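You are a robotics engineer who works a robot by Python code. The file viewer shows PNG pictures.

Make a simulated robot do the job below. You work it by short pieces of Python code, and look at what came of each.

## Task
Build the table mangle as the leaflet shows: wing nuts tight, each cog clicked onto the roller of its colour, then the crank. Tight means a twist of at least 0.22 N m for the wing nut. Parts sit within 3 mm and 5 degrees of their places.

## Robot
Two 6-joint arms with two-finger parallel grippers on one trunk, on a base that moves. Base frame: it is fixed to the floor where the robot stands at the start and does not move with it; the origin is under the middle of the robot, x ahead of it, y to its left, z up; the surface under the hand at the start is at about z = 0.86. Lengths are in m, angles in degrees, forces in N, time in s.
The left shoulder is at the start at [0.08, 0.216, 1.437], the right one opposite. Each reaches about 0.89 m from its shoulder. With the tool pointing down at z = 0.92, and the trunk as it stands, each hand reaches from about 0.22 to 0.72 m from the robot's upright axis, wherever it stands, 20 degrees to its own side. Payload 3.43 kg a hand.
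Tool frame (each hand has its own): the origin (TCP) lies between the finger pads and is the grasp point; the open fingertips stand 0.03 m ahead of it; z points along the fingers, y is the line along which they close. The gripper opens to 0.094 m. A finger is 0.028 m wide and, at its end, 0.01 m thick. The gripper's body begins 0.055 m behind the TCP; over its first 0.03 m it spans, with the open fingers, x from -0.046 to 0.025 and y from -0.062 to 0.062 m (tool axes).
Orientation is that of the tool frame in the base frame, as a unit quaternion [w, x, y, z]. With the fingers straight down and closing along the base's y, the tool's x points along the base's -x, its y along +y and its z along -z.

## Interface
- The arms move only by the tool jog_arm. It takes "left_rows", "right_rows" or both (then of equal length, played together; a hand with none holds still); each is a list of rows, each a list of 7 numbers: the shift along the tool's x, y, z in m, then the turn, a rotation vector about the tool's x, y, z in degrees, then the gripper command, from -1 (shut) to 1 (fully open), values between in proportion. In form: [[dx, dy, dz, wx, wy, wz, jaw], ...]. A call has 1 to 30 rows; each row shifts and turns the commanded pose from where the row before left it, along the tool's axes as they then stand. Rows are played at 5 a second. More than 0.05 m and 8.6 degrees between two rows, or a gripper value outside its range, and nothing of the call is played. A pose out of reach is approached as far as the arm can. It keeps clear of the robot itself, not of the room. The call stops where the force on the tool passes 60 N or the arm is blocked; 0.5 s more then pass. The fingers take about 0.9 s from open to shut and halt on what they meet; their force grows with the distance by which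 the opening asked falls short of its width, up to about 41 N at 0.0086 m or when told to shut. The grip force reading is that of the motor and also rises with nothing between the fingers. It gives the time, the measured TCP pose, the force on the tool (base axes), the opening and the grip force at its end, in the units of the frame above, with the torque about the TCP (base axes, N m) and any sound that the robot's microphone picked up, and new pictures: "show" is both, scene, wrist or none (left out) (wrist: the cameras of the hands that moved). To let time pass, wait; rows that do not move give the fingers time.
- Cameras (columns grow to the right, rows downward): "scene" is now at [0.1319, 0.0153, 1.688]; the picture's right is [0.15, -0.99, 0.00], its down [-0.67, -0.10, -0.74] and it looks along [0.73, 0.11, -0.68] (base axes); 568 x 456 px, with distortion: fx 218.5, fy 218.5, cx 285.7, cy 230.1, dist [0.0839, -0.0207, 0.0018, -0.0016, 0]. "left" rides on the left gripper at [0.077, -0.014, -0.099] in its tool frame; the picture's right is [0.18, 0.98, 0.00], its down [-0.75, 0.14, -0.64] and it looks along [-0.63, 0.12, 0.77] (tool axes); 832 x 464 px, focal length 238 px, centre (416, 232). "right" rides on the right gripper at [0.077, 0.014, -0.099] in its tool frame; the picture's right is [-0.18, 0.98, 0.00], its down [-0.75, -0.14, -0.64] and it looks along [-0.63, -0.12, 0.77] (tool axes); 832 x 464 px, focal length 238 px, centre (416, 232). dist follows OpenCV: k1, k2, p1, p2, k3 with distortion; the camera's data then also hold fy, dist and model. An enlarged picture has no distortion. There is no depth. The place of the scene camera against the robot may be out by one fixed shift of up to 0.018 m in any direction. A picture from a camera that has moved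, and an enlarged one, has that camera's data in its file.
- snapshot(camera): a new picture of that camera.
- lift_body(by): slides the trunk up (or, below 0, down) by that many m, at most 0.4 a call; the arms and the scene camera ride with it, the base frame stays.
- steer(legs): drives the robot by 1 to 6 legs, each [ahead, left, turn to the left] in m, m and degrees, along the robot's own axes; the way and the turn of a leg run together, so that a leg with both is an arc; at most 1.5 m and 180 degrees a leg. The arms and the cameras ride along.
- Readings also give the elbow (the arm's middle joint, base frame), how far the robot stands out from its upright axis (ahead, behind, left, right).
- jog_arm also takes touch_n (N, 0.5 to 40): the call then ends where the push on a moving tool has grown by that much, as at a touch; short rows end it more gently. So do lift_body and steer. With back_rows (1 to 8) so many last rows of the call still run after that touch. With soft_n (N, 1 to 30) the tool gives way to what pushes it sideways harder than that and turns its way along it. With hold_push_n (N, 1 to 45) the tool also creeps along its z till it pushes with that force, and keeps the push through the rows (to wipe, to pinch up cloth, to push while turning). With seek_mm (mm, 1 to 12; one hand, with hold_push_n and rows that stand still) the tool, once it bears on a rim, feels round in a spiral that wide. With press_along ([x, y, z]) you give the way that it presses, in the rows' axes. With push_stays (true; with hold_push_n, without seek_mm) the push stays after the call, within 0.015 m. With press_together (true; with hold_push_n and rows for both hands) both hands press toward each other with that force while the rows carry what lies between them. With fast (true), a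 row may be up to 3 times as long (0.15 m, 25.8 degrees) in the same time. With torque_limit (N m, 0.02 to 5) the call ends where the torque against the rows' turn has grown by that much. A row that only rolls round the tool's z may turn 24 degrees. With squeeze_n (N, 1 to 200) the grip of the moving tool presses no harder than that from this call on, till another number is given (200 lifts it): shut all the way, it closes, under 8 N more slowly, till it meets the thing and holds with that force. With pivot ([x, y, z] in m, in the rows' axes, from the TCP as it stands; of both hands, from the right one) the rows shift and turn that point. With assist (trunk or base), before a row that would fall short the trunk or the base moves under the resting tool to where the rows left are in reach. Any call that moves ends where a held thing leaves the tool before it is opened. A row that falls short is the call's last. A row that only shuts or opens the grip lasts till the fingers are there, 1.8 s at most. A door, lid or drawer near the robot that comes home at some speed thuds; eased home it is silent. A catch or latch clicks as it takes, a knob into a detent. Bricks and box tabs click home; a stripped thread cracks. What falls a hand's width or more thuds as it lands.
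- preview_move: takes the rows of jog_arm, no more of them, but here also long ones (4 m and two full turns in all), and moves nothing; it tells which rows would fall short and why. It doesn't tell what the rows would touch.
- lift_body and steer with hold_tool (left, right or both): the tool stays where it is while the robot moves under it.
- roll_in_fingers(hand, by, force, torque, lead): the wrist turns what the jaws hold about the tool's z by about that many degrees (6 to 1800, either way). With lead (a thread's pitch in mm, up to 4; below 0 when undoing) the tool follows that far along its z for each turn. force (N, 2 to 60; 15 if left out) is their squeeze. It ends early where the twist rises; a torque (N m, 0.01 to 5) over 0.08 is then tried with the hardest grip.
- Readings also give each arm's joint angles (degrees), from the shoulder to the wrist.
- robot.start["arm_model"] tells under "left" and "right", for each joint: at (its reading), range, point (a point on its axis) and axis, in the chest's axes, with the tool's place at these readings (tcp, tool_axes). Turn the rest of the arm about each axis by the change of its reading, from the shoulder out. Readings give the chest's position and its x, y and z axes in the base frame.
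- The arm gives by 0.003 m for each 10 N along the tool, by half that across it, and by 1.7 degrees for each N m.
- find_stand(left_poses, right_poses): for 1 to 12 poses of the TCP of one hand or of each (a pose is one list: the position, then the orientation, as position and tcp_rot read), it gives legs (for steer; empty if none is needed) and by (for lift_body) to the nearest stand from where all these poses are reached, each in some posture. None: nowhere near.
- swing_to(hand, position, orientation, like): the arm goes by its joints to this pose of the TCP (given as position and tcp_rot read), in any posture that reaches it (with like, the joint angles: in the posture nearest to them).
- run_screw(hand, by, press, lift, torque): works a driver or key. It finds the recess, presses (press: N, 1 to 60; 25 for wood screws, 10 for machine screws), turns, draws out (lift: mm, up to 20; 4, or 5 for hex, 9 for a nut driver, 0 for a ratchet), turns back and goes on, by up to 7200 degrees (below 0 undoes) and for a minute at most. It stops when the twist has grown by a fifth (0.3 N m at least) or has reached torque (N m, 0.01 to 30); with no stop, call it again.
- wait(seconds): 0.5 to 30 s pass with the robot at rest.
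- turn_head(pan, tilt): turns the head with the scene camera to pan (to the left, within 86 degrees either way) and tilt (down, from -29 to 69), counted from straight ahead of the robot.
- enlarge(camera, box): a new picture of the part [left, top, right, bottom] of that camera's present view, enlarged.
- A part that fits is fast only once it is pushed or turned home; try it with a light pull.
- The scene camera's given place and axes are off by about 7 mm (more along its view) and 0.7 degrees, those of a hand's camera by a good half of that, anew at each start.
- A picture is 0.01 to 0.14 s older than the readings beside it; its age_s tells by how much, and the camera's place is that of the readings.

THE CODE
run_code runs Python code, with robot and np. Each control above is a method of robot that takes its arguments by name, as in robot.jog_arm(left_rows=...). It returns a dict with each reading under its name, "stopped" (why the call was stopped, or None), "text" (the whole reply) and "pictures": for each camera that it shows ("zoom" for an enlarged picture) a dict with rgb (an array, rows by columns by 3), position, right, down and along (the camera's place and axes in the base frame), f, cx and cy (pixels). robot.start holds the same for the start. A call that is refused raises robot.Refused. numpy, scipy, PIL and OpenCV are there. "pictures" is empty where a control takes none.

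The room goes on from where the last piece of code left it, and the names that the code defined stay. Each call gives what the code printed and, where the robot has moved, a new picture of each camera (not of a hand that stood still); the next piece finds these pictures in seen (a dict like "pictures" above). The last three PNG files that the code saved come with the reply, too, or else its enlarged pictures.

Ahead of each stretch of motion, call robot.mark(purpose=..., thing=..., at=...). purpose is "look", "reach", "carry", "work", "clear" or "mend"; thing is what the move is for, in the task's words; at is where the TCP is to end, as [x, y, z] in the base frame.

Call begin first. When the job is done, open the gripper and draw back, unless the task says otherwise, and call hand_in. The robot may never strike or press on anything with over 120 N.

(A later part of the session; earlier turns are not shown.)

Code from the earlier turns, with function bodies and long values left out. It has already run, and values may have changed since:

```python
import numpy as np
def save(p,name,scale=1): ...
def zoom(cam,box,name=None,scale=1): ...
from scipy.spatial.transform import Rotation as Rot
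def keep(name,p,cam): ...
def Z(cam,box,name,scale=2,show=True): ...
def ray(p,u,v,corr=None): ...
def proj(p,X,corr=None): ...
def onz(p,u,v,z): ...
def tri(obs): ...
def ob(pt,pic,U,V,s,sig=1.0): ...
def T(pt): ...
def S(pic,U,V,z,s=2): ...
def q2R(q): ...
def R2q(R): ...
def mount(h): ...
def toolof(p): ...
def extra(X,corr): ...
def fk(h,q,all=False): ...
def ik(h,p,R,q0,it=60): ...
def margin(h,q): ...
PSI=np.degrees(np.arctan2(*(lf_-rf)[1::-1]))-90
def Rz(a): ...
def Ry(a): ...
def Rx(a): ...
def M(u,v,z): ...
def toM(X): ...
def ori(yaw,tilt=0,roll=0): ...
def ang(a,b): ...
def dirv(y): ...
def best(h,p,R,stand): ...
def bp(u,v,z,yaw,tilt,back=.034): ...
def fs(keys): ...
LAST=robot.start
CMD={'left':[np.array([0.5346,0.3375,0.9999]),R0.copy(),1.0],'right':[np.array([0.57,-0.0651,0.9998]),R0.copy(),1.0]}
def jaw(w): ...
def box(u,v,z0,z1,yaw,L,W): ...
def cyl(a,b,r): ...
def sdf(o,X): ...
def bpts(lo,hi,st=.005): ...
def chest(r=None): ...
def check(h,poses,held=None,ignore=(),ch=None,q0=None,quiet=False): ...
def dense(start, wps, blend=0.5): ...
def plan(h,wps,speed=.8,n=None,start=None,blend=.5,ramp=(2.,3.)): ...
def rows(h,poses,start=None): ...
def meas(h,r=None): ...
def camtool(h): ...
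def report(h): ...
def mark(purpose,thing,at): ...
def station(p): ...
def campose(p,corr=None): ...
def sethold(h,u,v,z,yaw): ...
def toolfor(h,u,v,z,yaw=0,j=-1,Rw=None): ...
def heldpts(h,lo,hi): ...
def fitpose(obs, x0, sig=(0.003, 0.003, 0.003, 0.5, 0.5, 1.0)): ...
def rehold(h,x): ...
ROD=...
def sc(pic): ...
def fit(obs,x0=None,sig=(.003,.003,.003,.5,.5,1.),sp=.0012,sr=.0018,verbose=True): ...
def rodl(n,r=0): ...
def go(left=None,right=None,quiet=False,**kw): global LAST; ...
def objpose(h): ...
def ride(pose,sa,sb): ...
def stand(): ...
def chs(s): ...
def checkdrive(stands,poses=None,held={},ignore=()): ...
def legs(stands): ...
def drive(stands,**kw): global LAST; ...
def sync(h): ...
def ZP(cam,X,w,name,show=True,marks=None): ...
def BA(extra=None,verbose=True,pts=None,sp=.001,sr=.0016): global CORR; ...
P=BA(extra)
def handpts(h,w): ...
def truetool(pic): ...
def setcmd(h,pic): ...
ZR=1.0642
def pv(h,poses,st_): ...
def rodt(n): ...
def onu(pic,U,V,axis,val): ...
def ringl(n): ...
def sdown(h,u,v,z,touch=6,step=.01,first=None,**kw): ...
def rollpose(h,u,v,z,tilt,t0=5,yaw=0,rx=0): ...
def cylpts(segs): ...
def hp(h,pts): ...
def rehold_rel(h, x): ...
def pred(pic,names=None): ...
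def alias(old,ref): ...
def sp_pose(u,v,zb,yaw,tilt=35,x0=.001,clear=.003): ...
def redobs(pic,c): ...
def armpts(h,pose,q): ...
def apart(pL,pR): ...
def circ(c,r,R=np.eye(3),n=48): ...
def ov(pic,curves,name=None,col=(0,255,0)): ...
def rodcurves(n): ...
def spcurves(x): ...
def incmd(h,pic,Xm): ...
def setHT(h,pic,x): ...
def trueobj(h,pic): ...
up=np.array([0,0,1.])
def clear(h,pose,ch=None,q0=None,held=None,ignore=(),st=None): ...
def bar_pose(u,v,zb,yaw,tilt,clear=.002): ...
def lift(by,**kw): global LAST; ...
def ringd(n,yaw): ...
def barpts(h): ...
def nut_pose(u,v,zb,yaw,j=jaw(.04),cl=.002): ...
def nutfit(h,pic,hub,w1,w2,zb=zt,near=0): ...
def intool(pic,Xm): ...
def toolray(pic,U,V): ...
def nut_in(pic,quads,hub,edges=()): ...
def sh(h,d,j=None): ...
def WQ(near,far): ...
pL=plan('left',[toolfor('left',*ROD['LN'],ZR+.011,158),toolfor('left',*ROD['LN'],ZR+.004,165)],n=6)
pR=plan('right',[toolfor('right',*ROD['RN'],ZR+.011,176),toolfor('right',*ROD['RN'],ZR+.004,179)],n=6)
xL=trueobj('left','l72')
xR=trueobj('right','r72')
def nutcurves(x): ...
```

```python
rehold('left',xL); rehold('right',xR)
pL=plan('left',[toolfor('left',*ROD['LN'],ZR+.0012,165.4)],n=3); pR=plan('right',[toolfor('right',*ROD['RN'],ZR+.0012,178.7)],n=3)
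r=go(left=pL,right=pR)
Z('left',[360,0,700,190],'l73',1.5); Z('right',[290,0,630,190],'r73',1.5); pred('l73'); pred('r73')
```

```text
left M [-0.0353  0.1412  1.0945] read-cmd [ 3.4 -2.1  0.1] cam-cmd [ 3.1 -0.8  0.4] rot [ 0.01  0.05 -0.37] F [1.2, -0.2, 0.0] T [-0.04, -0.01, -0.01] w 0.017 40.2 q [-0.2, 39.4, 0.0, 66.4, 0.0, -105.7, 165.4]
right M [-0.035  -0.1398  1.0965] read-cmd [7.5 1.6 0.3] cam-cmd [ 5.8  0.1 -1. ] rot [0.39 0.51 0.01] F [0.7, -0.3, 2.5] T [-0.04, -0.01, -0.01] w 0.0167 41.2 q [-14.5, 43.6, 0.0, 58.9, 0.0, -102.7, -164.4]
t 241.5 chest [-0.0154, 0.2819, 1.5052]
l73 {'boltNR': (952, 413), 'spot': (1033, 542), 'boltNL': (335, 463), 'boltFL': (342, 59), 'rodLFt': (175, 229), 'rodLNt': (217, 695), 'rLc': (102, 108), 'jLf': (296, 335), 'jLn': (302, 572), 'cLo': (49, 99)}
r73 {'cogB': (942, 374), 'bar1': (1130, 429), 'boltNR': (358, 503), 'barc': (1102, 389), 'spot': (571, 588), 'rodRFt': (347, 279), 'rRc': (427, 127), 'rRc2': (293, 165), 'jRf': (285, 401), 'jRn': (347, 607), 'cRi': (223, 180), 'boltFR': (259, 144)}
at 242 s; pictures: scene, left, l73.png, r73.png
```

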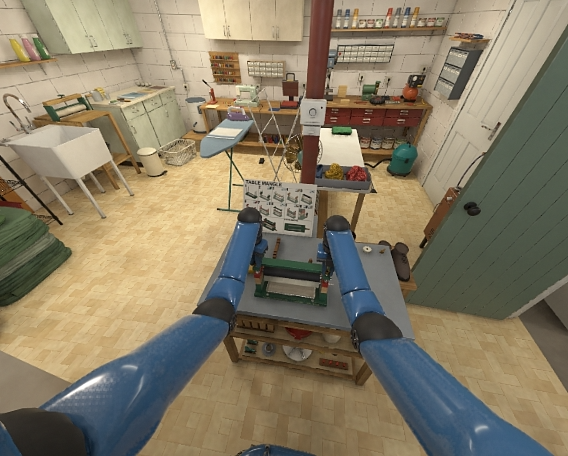

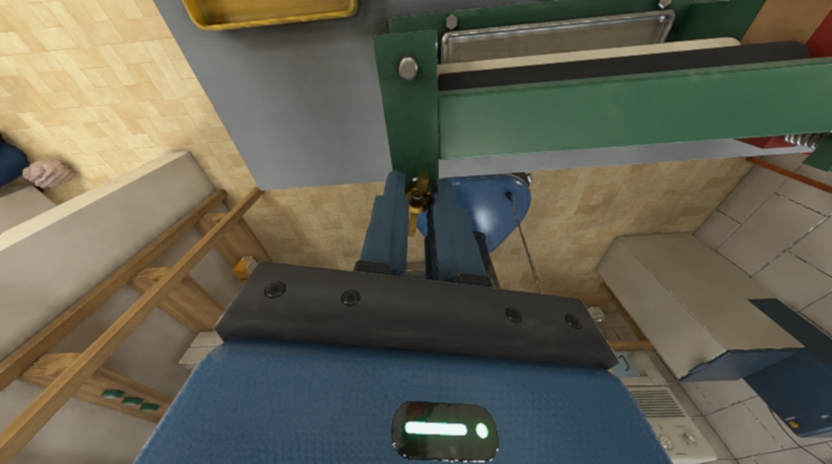

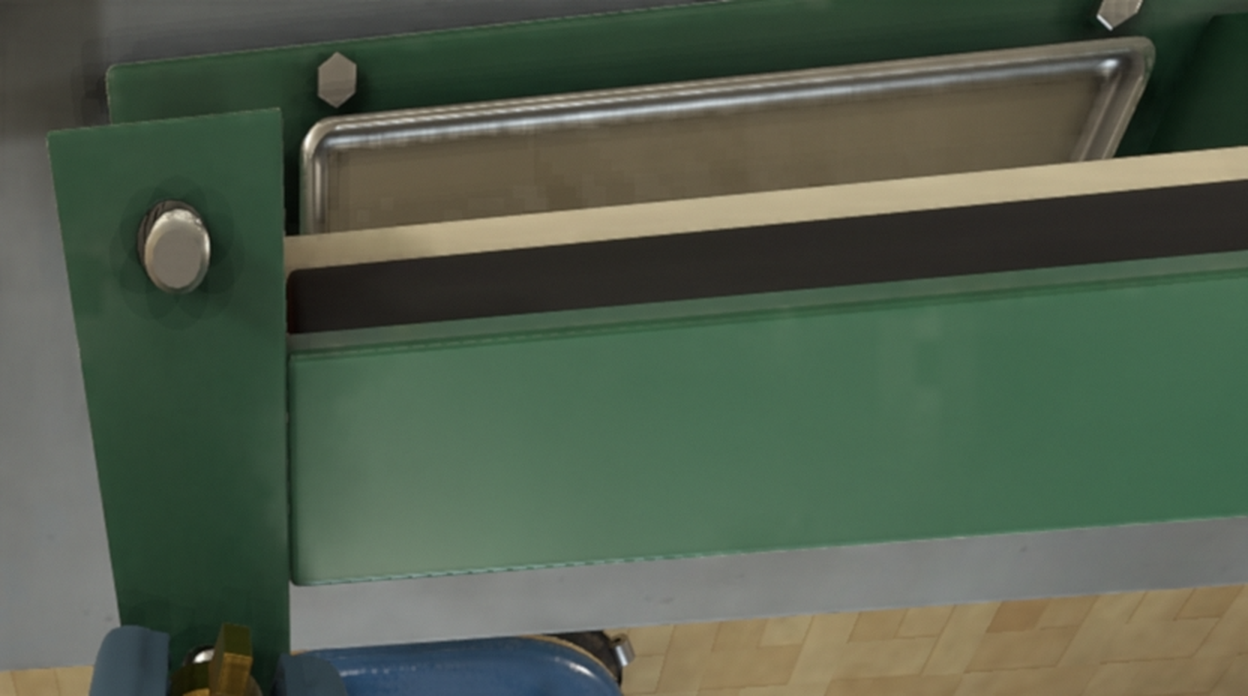

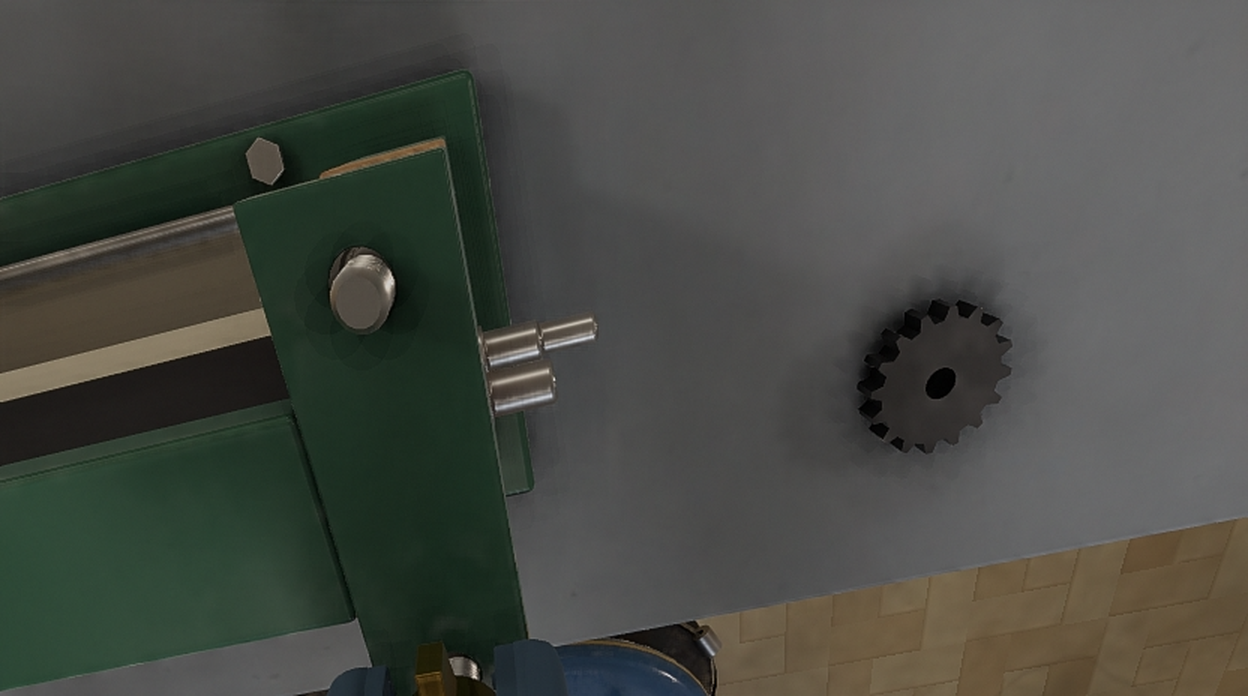

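```python
fit([('P',rodt('LF'),'l73',177,259,.12),('P','boltFL','l73',337,80,.4),('P','boltFR','l73',1120,8,.7),('P','jLn','l73',294,584,.4),('P','jLf','l73',291,358,.4),('P','cLo','l73',47,132,.3)],sp=.005,sr=.004)
fit([('P',rodt('RF'),'r73',357,303,.12),('P','boltFR','r73',265,161,.4),('P','cogB','r73',940,382,.6),('P','jRn','r73',354,619,.4),('P','jRf','r73',293,416,.4),('P','cRi','r73',232,205,.3)],sp=.005,sr=.004)
xL=trueobj('left','l73'); xR=trueobj('right','r73'); print(xL,xR,ROD)
r=robot.wait(seconds=.5); print(r['left_contact_force'],r['right_contact_force'],r['left_torque'],r['right_torque'])
ZP('scene',M(*ROD['RN'],1.065),30,'s73r'); ZP('scene',M(*ROD['LN'],1.065),30,'s73l')
```

```text
pose [0. 0. 0. 0. 0. 0.] sd [3. 3. 3.] [0.5 0.5 1. ]
 res [ 1.4  0.1 -0.2 -0.3 -0.7  0.3 -1.  -1.2  0.  -0.4 -0.6  2.3]
  left [ 3.  -0.4  2.2] [-0.15 -0.11  0.26]
pose [0. 0. 0. 0. 0. 0.] sd [3. 3. 3.] [0.5 0.5 1. ]
 res [ 0.5  0.2  0.7 -0.1  0.3 -0.1  0.2 -0.2 -0.6 -0.8 -0.9  0.8]
  right [ 2.6 -0.2  1.6] [-0.01 -0.14 -0.13]
[ -0.0316   0.1403   1.0646   0.0901   0.216  165.3292] [ -0.0323  -0.1395   1.0659   0.0049  -0.1029 178.7266] {'RN': array([-0.0324, -0.1399]), 'RF': array([ 0.0317, -0.1397]), 'LN': array([-0.0325,  0.1401]), 'LF': array([0.0316, 0.1404])}
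[0.4, -0.5, 0.6] [1.1, -0.9, 1.7] [-0.01, 0.01, -0.01] [-0.03, -0.02, 0.02]
at 242 s; pictures: scene, s73r.png, s73l.png
```

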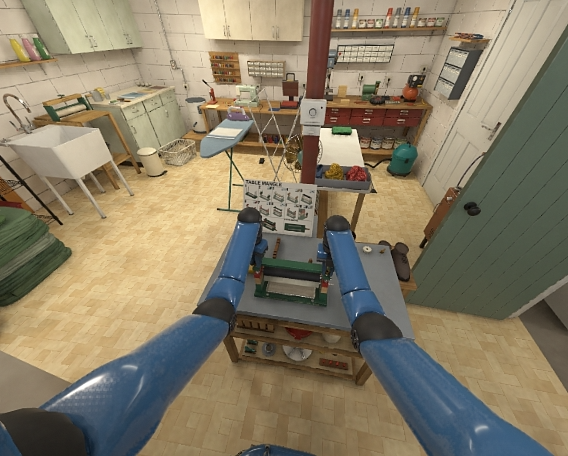

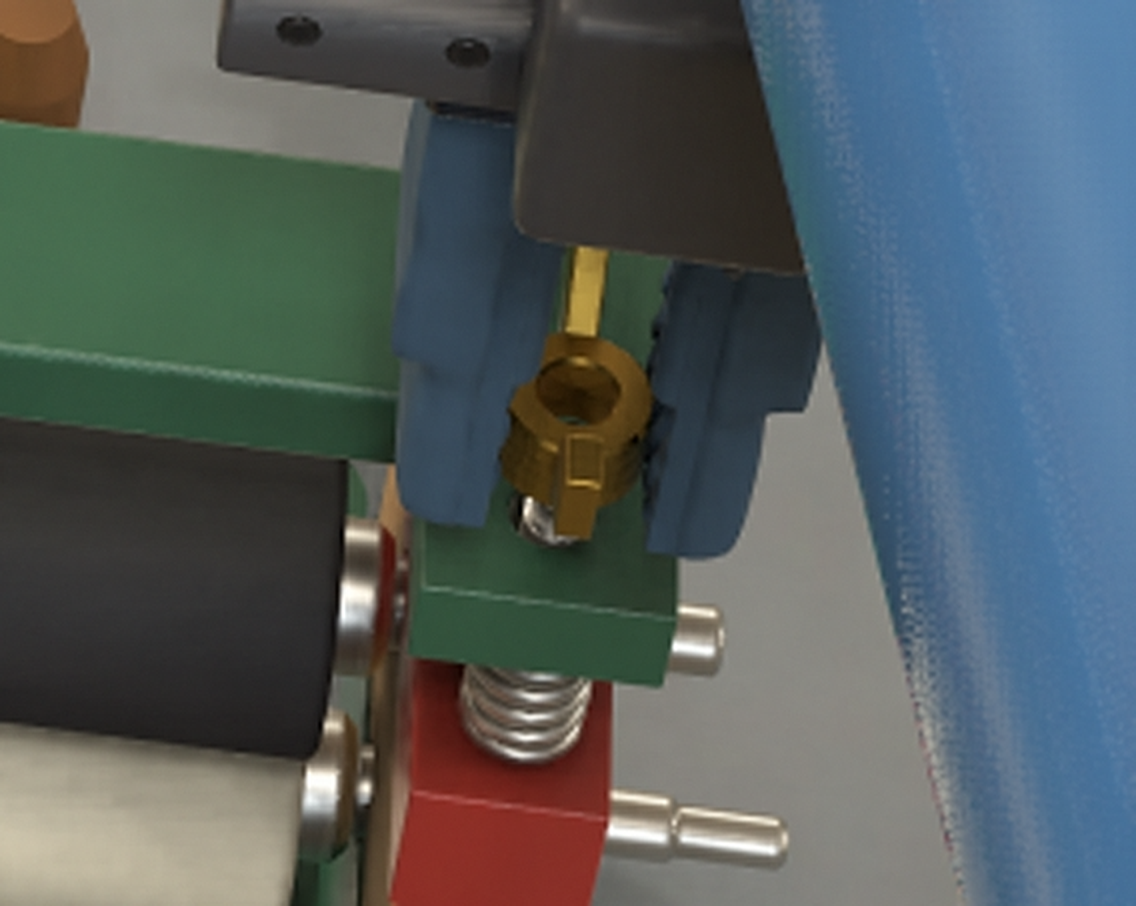

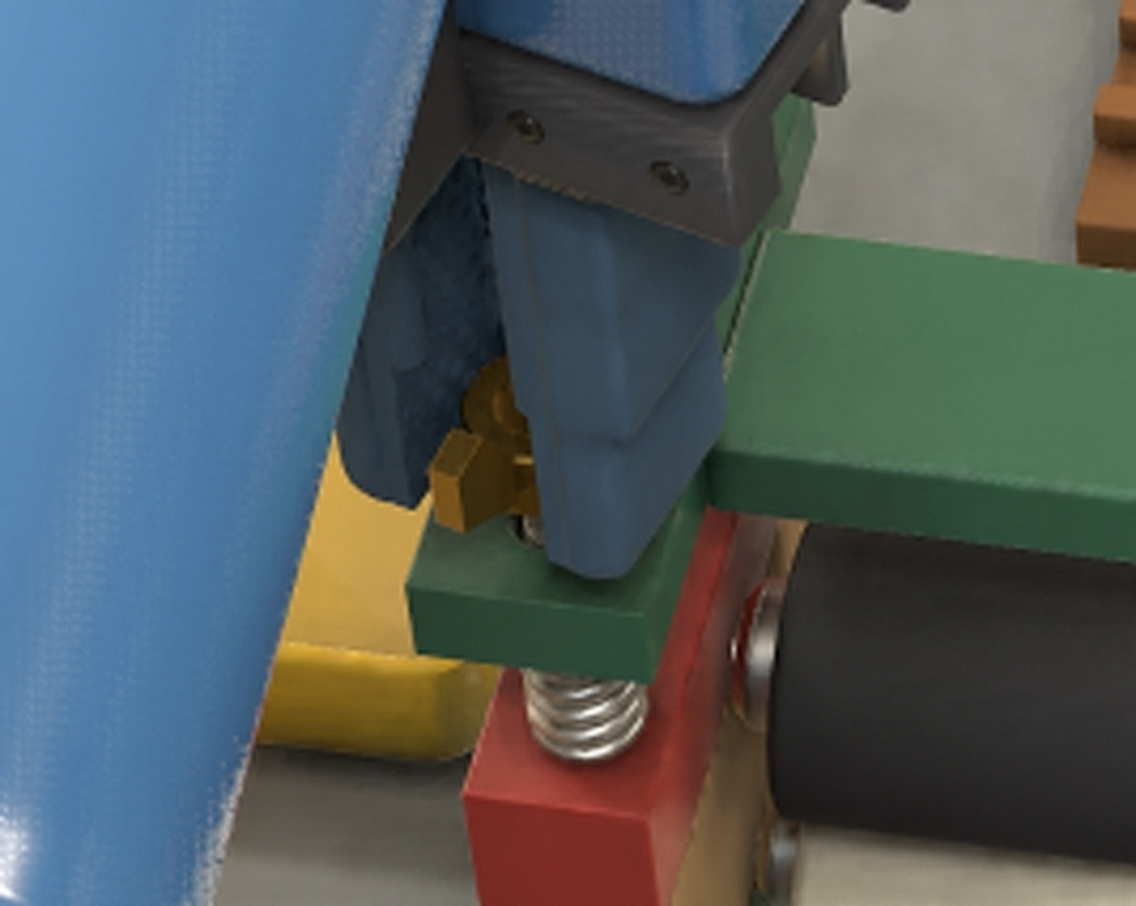

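```python
xL[0]+=.0002; rehold('left',xL); rehold('right',xR)
pL=[toolfor('left',ROD['LN'][0]-.0002,ROD['LN'][1],z,165.3) for z in (1.0648,1.064,1.063,1.062)]
pR=[toolfor('right',*ROD['RN'],z,178.7) for z in (1.0655,1.0645,1.0635,1.0625)]
r=go(left=pL+[pL[-1]]*2,right=pR+[pR[-1]]*2,touch_n=8); print(objpose('left'),objpose('right'))
Z('left',[360,0,700,190],'l74',1.5); Z('right',[290,0,630,190],'r74',1.5)
```

```text
left M [-0.0353  0.1397  1.0948] read-cmd [ 5.4 -1.7  0.1] cam-cmd [ 4.2 -2.1  3.3] rot [-0.16 -0.18 -0.32] F [3.3, -2.1, 1.0] T [-0.04, -0.07, -0.02] w 0.017 40.8 q [-0.2, 39.1, 0.0, 66.7, 0.0, -105.5, 165.4]
right M [-0.0349 -0.1406  1.0931] read-cmd [ 6.4  0.4 -0.5] cam-cmd [ 6.  -0.3 -1.1] rot [0.32 0.37 0.12] F [3.4, -0.3, 1.2] T [-0.06, -0.08, 0.01] w 0.0167 40.9 q [-14.5, 43.3, 0.0, 59.0, 0.0, -102.2, -164.4]
t 243.4 chest [-0.0131, 0.2816, 1.505]
[ -0.0327   0.1401   1.062    0.       0.     165.3   ] [ -0.0324  -0.1399   1.0625   0.       0.     178.7   ]
at 243 s; pictures: scene, right, l74.png, r74.png
```

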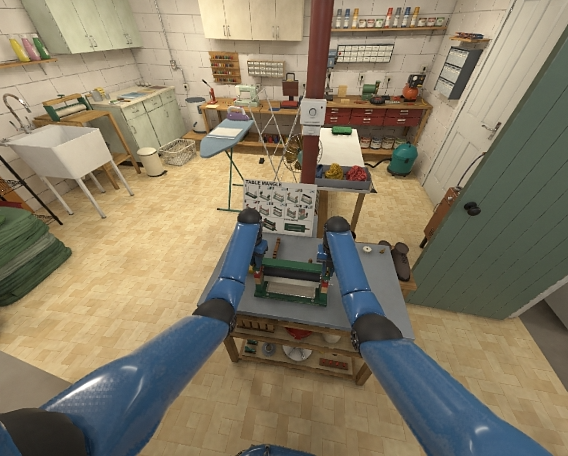

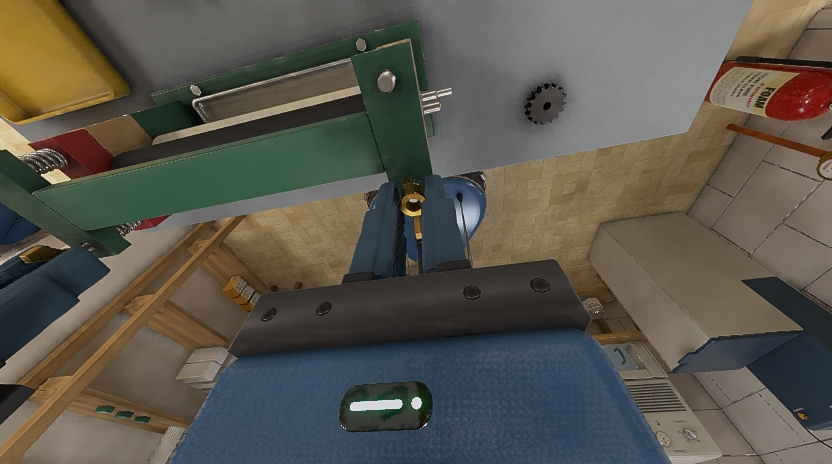

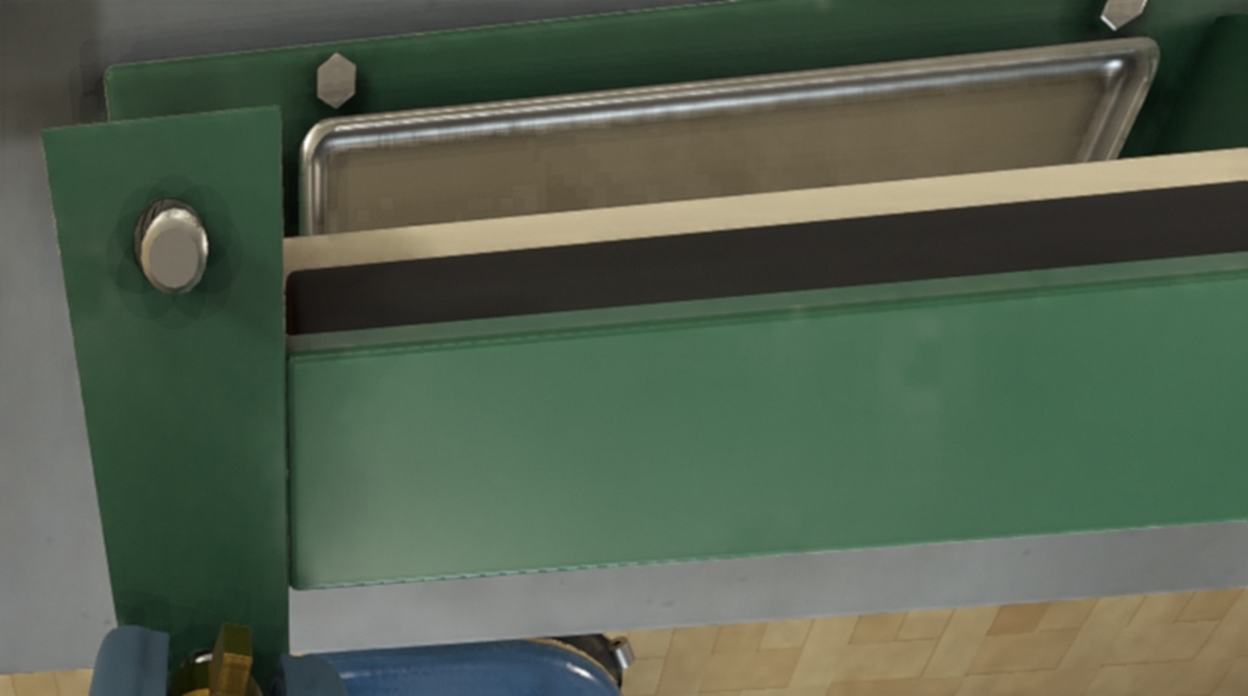

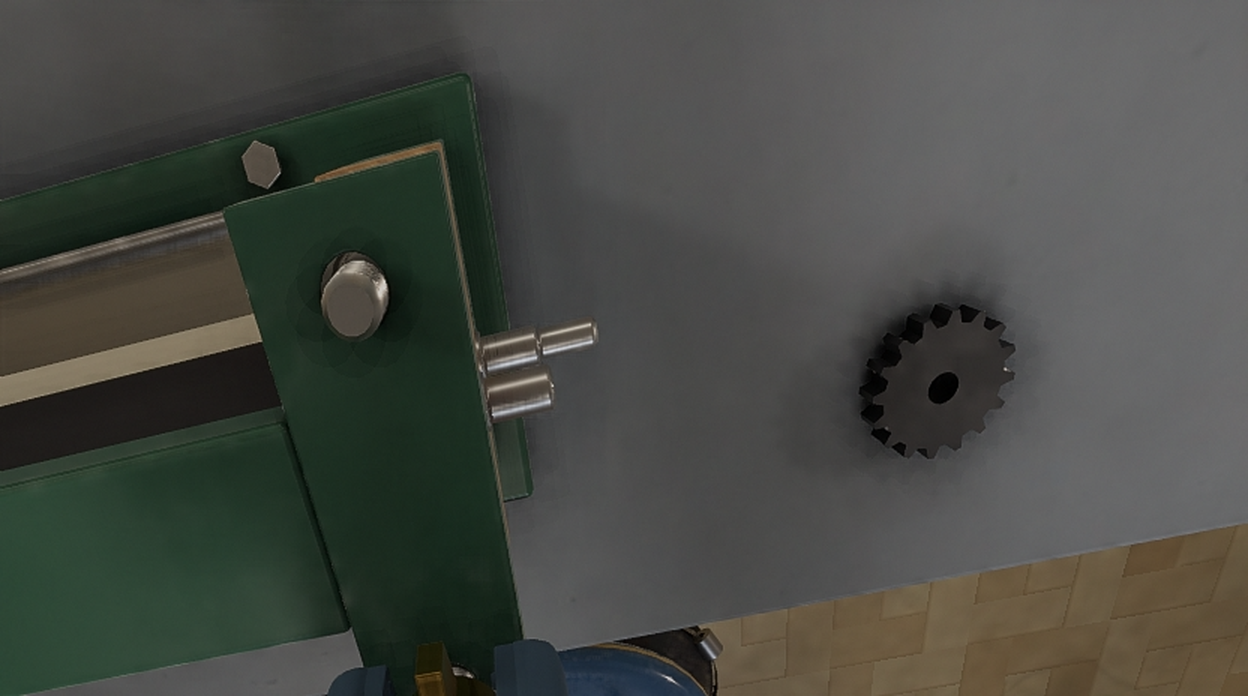

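```python
fit([('P',rodt('LF'),'l74',174,258,.12),('P','boltFL','l74',336,80,.4),('P','boltFR','l74',1125,8,.7),('P','jLn','l74',294,589,.4),('P','jLf','l74',290,358,.4),('P','cLo','l74',43,129,.3)],sp=.005,sr=.004)
fit([('P',rodt('RF'),'r74',349,309,.12),('P','boltFR','r74',261,165,.4),('P','cogB','r74',943,387,.6),('P','jRn','r74',347,629,.4),('P','jRf','r74',285,421,.4),('P','cRi','r74',223,210,.3)],sp=.005,sr=.004)
xL=trueobj('left','l74'); xR=trueobj('right','r74'); print(xL,xR)
print(LAST['text'])
Z('left',[370,160,480,222],'l74c',1.5); Z('right',[360,162,470,224],'r74c',1.5)
```

```text
pose [0. 0. 0. 0. 0. 0.] sd [3. 3. 3.] [0.5 0.5 1. ]
 res [ 1.2  0.  -0.1 -0.6 -0.7  0.5 -0.8 -0.7  0.1 -0.8 -0.6  1.8]
  left [ 2.7  0.9 -0.4] [-0.2  -0.15  0.26]
pose [0. 0. 0. 0. 0. 0.] sd [3. 3. 3.] [0.5 0.5 1. ]
 res [ 0.6  0.3  0.8  0.2  0.7  0.2 -0.2 -0.  -1.1 -1.4 -0.4  0.5]
  right [ 2.5 -0.4  1.3] [ 0.06 -0.1  -0.18]
[ -0.0319   0.14     1.0622   0.1052   0.3293 165.355 ] [ -0.0322  -0.1403   1.0623  -0.0137   0.0946 178.7513]
time: 243.4
left_position: [0.6593, 0.4245, 1.0916]
left_tcp_rot: [0.002, 0.983, -0.181, 0.002]
left_contact_force: [3.3, -2.1, 1.0]
left_mean force: [2.51, -2.29, 1.18]
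left_torque: [-0.04, -0.07, -0.02]
left_grip_width: 0.017
left_finger_force: 40.8
left_joint angles: [-0.2, 39.1, 0.0, 66.7, 0.0, -105.5, 165.4]
left_elbow: [0.3446, 0.4582, 1.2476]
right_position: [0.6296, 0.1461, 1.0936]
right_tcp_rot: [0.0, 0.998, -0.062, 0.0]
right_contact_force: [3.4, -0.3, 1.2]
right_mean force: [2.92, -0.37, 1.21]
right_torque: [-0.06, -0.08, 0.01]
right_grip_width: 0.0167
right_finger_force: 40.9
right_joint angles: [-14.5, 43.3, 0.0, 59.0, 0.0, -102.2, -164.4]
right_elbow: [0.3125, 0.1014, 1.2684]
left joints allow a turn about the tool's z of: [330.0, 0.0]
right joints allow a turn about the tool's z of: [330.0, 0.0]
trunk travel left (down, up): [-0.837, 0.003]
robot x, y, heading: [-0.0151, 0.2827, -6.0]
stands out: [0.76, 0.357, 0.353, 0.353]
chest position: [-0.0131, 0.2816, 1.505]
chest axes: [[0.9944, -0.1052, -0.0011], [0.1052, 0.9944, 0.0004], [0.0011, -0.0005, 1.0]]
head pan, tilt: [8.5, 42.5]
at 243 s; pictures: l74c.png, r74c.png
```

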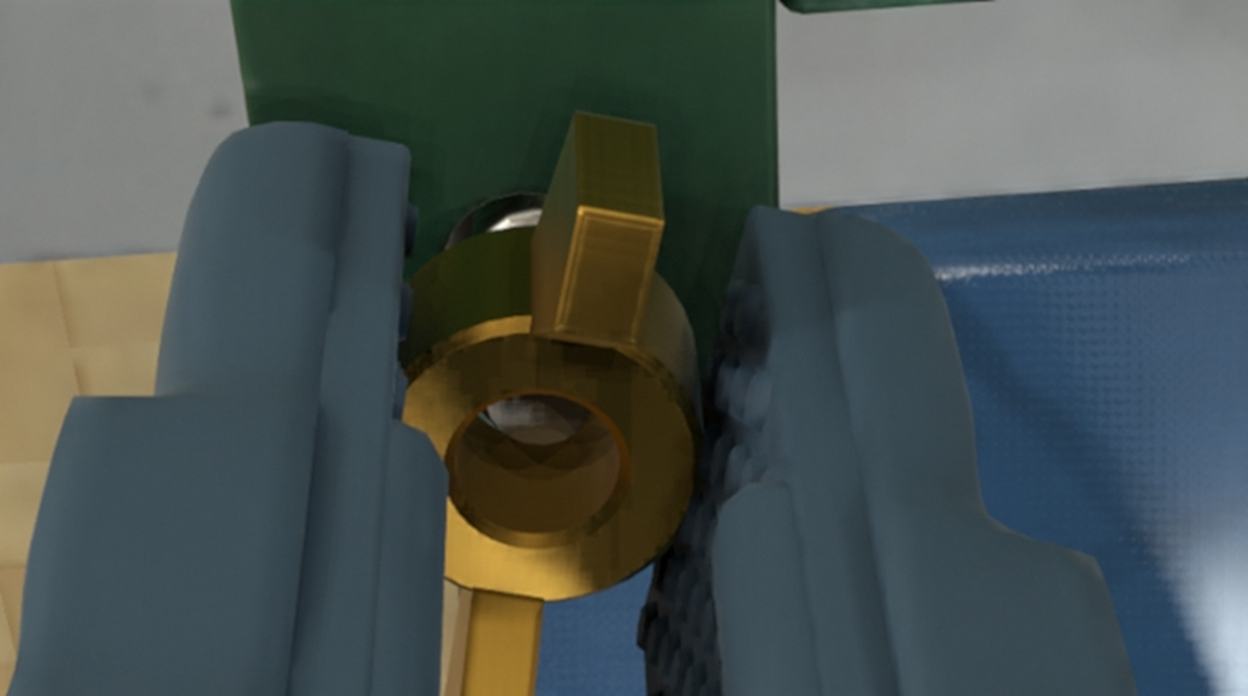

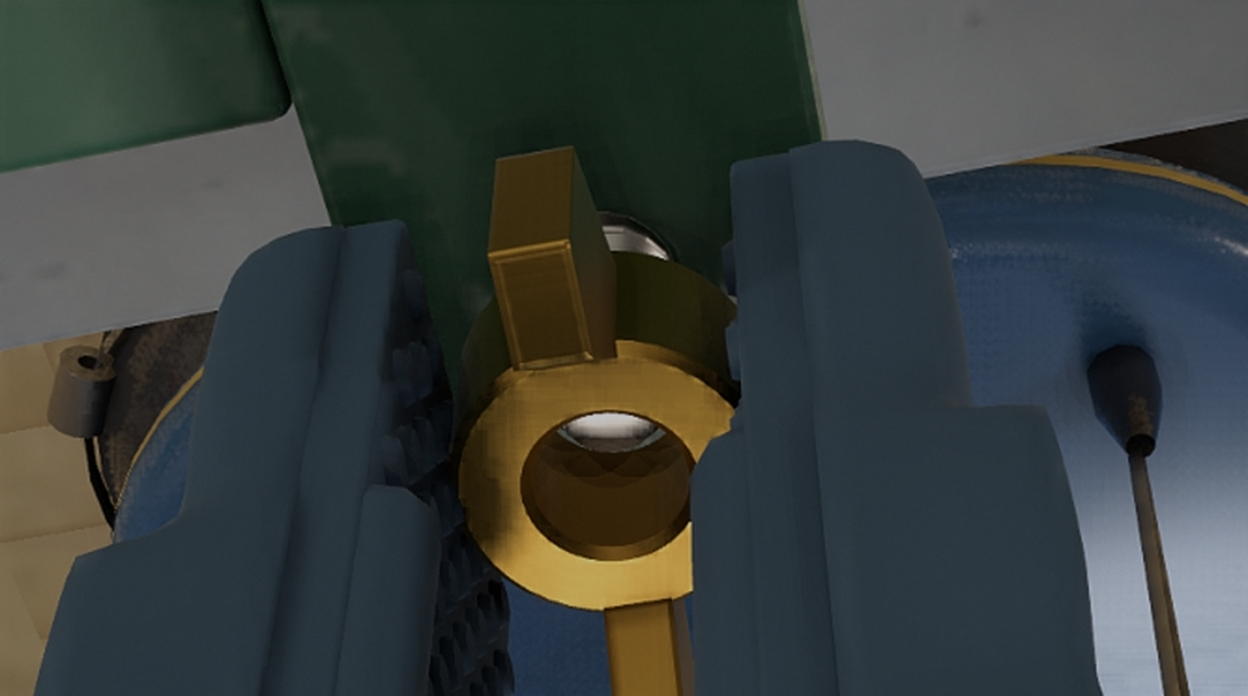

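```python
def shM(h,du,dv,dz=0,j=None):
    p,R,j0=CMD[h]; return (p+Rz(PSI)@np.array([du,dv,dz]),R,j0 if j is None else j)
def rollps(start,steps,j=None,lead=0):
    p,R,j0=start; out=[]; a=0
    for s_ in steps: a+=s_; out.append((p-up*lead*a/360,R@Rz(s_*0+a),j0 if j is None else j))
    return out
def steps(total,mx=24):
    n=int(np.ceil(abs(total)/mx+1)); w=np.ones(n); w[0]=w[-1]=.5; return list(w/w.sum()*total)
def brief(r=None):
    r=r or LAST
    for h in('left','right'): print(' ',h,'pos',np.round(toM(meas(h)[0]),4),'F',r.get(h+'_mean force',r[h+'_contact_force']),'T',r[h+'_torque'],'w',r[h+'_grip_width'],'J7',r[h+'_joint angles'][6])
    print('  t',r['time'],r['stopped'],'chest',r['chest position'])
a=shM('left',.0015,-.0005); b=shM('right',.0015,0)
mark('work','wing nut',b[0])
r=go(left=[a]+rollps(a,steps(326)),right=[b]+rollps(b,steps(326)),hold_push_n=4,torque_limit=.15,quiet=True); brief()
Z('left',[250,0,590,190],'l75',1.5); Z('right',[290,0,630,190],'r75',1.5); pred('l75'); pred('r75')
```

```text
left pos [-0.0348  0.1398  1.0862] F [1.6, -2.9, 5.4] T [-0.03, -0.02, 0.01] w 0.017 J7 -161.0
  right pos [-0.0343 -0.1391  1.0846] F [1.8, -1.3, 3.2] T [-0.03, 0.09, 0.02] w 0.0167 J7 161.4
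  t 247.8 None chest [-0.014, 0.2807, 1.5067]
l75 {'boltNL': (691, 533), 'boltFL': (885, 220), 'rodLFt': (883, 312), 'rLc': (794, 130), 'jLf': (878, 458), 'jLn': (745, 649), 'cLo': (835, 110)}
r75 {'cogB': (821, 645), 'boltNR': (326, 438), 'spot': (461, 632), 'rodRFt': (652, 320), 'rRc': (700, 212), 'rRc2': (571, 143), 'jRf': (484, 364), 'jRn': (399, 583), 'cRi': (580, 133), 'boltFR': (440, 52)}
at 248 s; pictures: scene, right, left, l75.png, r75.png
```

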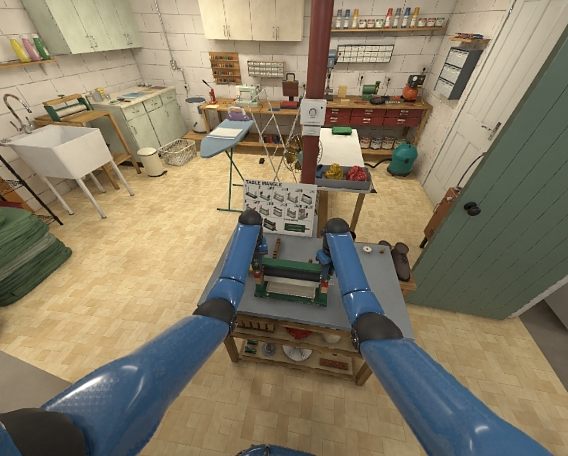

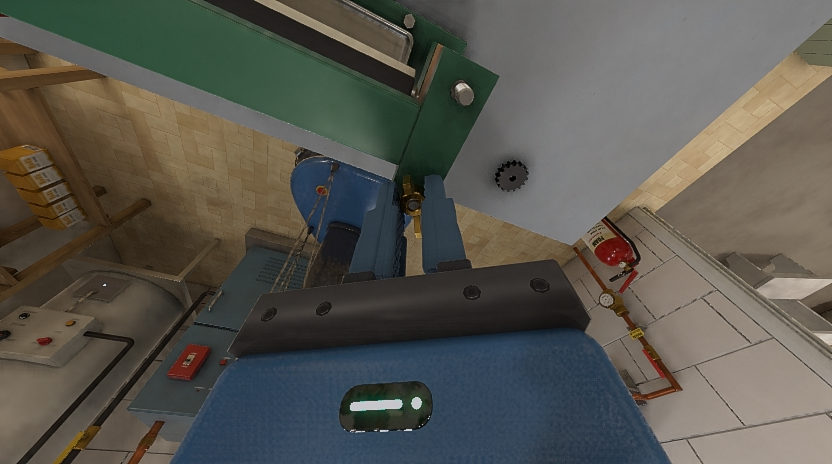

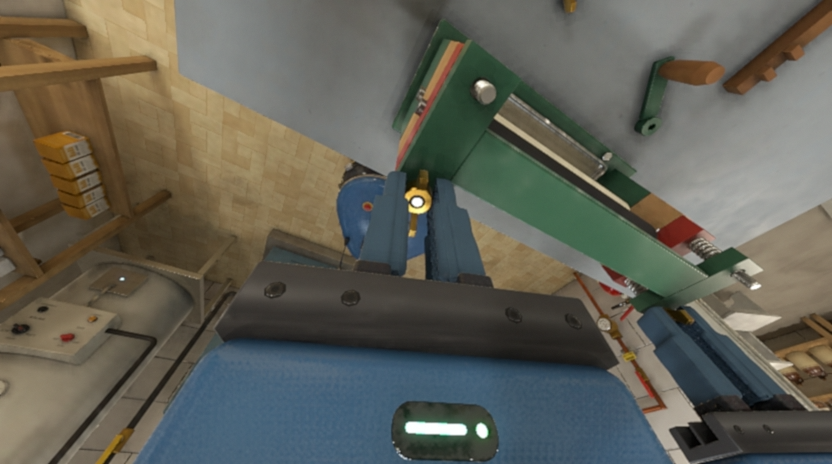

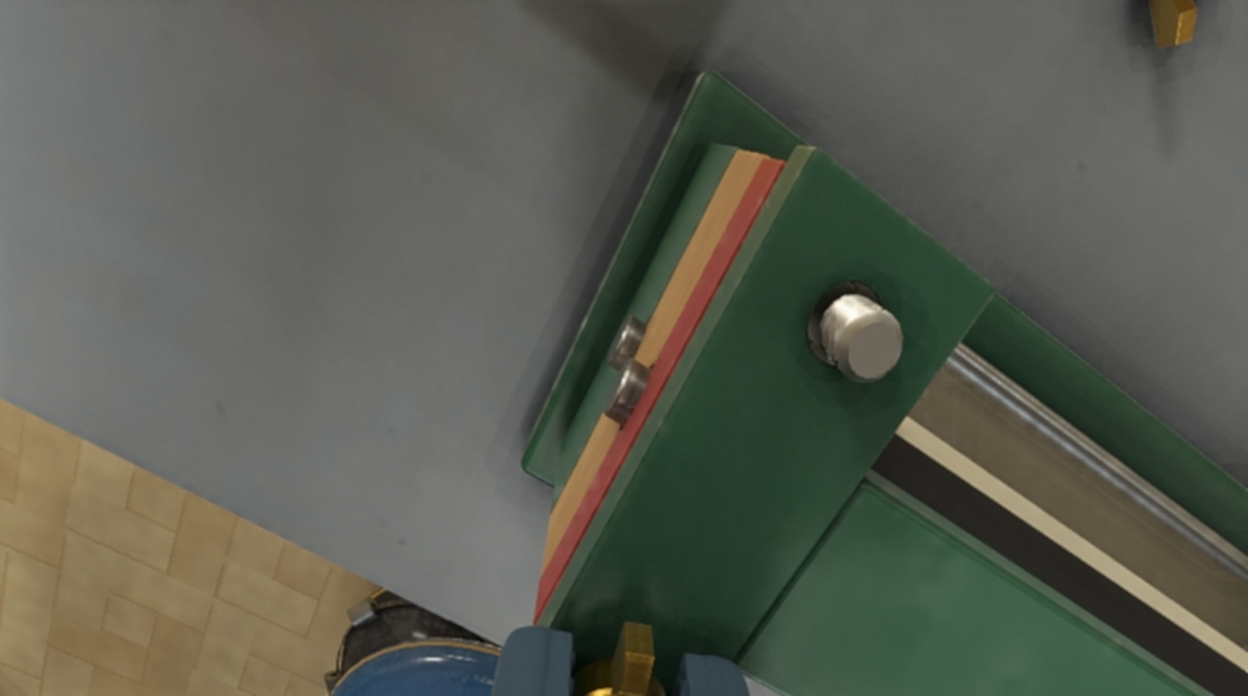

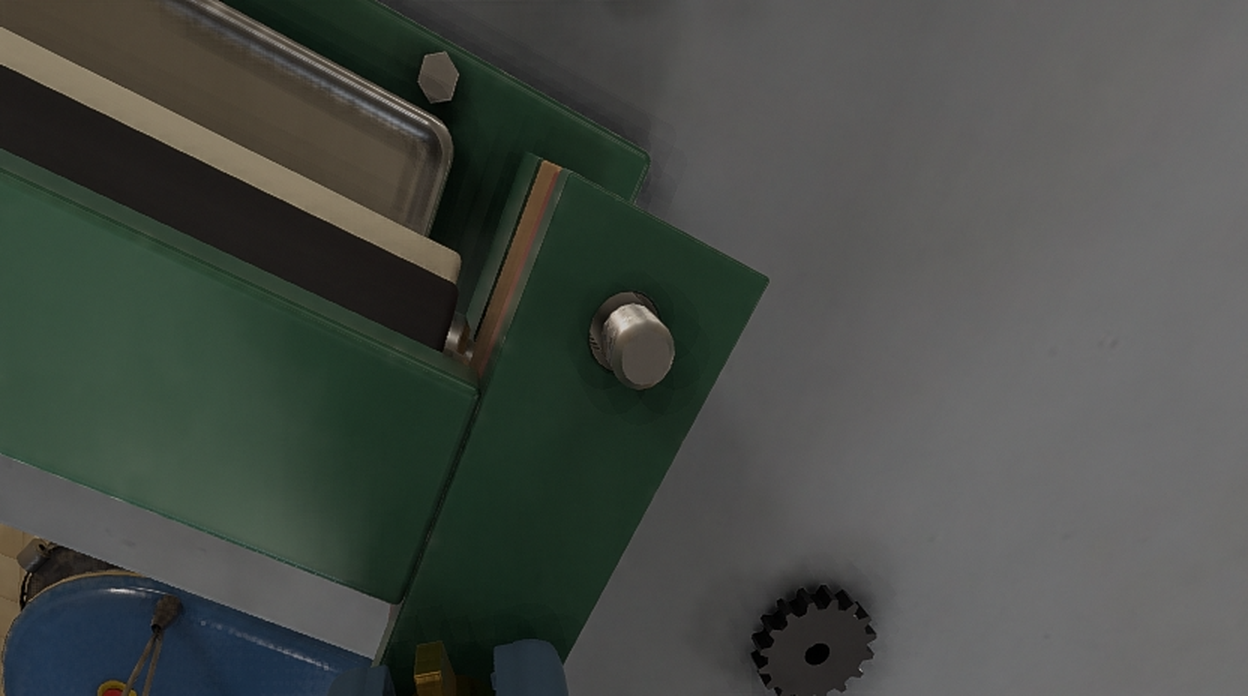

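```python
fit([('P',rodt('LF'),'l75',873,348,.12),('P','jLf','l75',866,482,.4),('P','cLo','l75',815,148,.3),('P',[.0445,.1255,1.0505],'l75',995,292,.5)],sp=.005,sr=.003)
fit([('P',rodt('RF'),'r75',645,359,.12),('P','boltFR','r75',438,77,.4),('P','cogB','r75',817,654,.6),('P','jRn','r75',400,602,.4),('P','jRf','r75',479,393,.4),('P','cRi','r75',568,171,.3)],sp=.005,sr=.004)
xL=trueobj('left','l75'); xR=trueobj('right','r75'); print(xL,xR)
Z('left',[370,160,480,222],'l75c',1.5); Z('right',[360,162,470,224],'r75c',1.5); Z('left',[620,230,800,330],'l75d',1.5)
```

```text
pose [0. 0. 0. 0. 0. 0.] sd [3. 3. 3.] [0.5 0.5 1. ]
 res [ 0.2  1.1  0.8 -0.6  0.1 -1.8 -0.6 -1.5]
  left [ 3.8  0.3 -0.7] [-0.07 -0.02 -0.07]
pose [0. 0. 0. 0. 0. 0.] sd [3. 3. 3.] [0.5 0.5 1. ]
 res [-0.3  1.4  0.6 -0.3  0.2  0.2  0.7 -1.7 -0.4 -1.1  0.9 -2.5]
  right [3.9 0.7 0.7] [-0.  -0.1 -0.1]
[  -0.0315    0.1406    1.0549    0.0545    0.3102 -161.402 ] [  -0.0314   -0.1397    1.0543   -0.0297   -0.0245 -147.0982]
at 248 s; pictures: l75c.png, r75c.png, l75d.png
```

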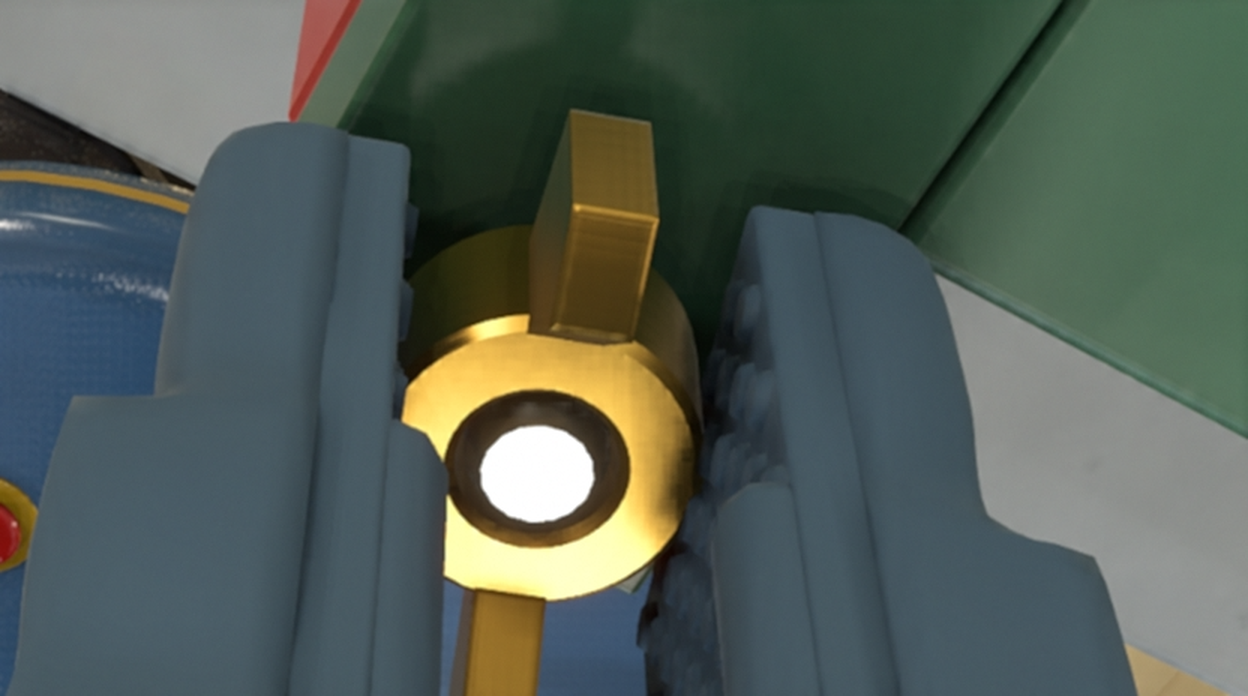

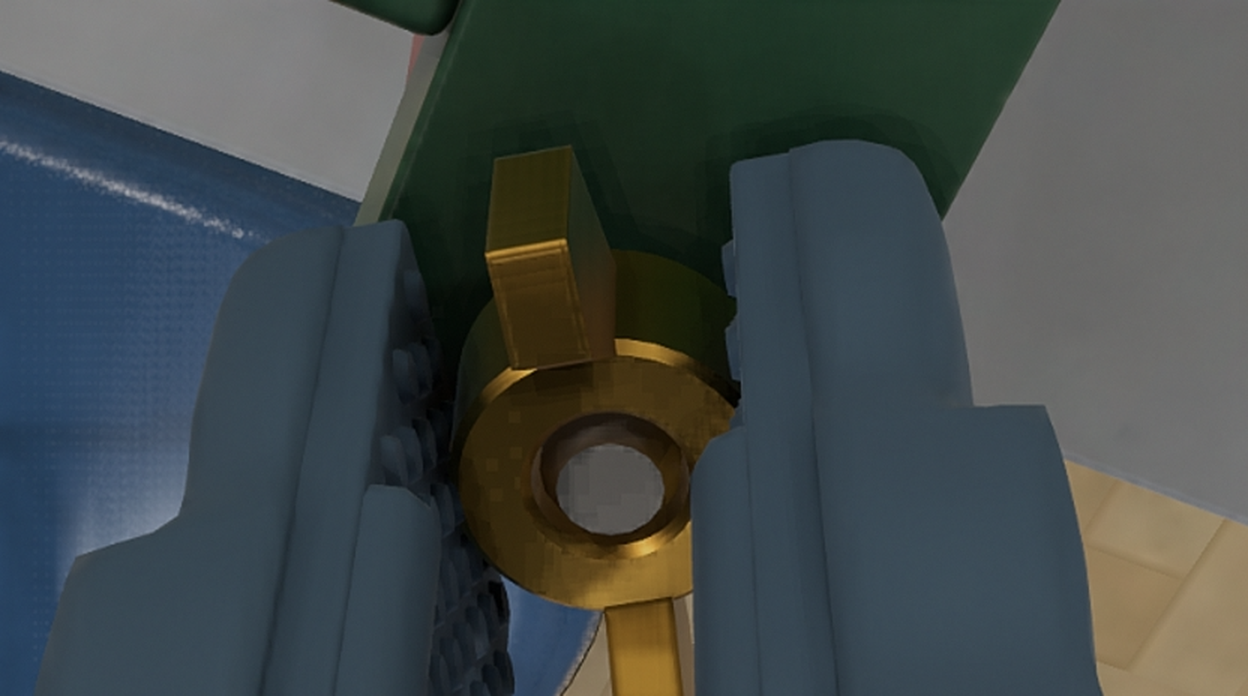

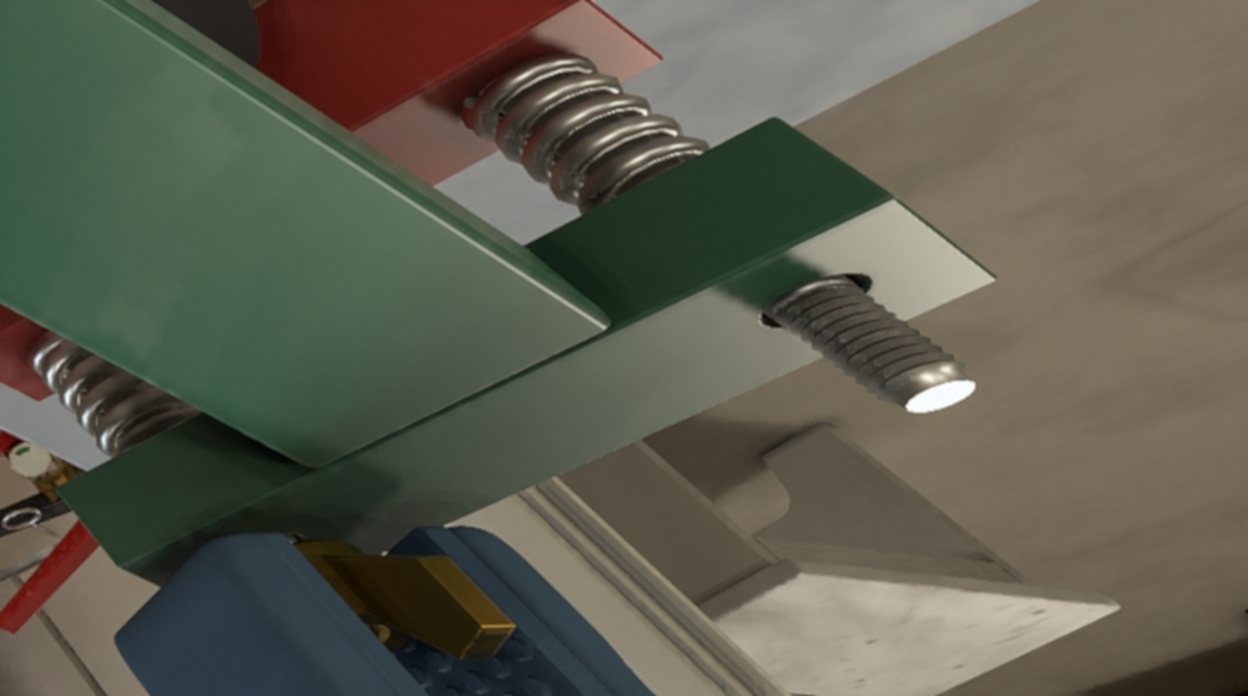

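```python
for h in CMD: CMD[h][0]=CMD[h][0]-up*.0088
OPEN=jaw(.05)
def regrip(hs,d={},back=180):
    K={}
    for h in hs:
        a=shM(h,*d.get(h,(0,0,0))); o=(a[0],a[1],OPEN); rb=rollps(o,steps(-(back[h] if isinstance(back,dict) else back)))
        K[h]=([a] if d else [])+[o]+rb
    n=max(map(len,K.values()))
    for h in K: K[h]+=[K[h][-1]]*(n-len(K[h]))+[(K[h][-1][0],K[h][-1][1],-1.)]
    r=go(**K,quiet=True); brief(); return r
def stroke(hs,total=180,mx=24,tl=.12,lead=.00125):
    K={}
    for h in hs:
        if mx>8.5:
            st_=steps(total-8,mx); ps=rollps(CMD[h],st_); a=ps[-1]; K[h]=ps+[(a[0]-up*lead*total/360,a[1]@Rz(8),a[2])]
        else: K[h]=rollps(CMD[h],[total/np.ceil(total/mx)]*int(np.ceil(total/mx)),lead=lead)
    r=go(**K,quiet=True,torque_limit=tl); brief(); return r
def look(n):
    Z('left',[370,160,480,222],'l%s'%n,1.5); Z('right',[360,162,470,224],'r%s'%n,1.5)
H2=('left','right')
mark('work','wing nut',CMD['right'][0])
r=regrip(H2,{'left':(.0005,-.0006,.0018),'right':(.0005,-.0003,.0014)})
look('76')
```

```text
left pos [-0.0337  0.1387  1.085 ] F [0.4, -2.2, 0.9] T [-0.07, -0.02, -0.02] w 0.017 J7 19.4
  right pos [-0.0341 -0.1389  1.0841] F [-0.3, 0.9, 0.2] T [-0.01, -0.01, -0.01] w 0.0167 J7 -18.5
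  t 252.1 None chest [-0.0138, 0.281, 1.5067]
at 252 s; pictures: scene, right, left, l76.png, r76.png
```

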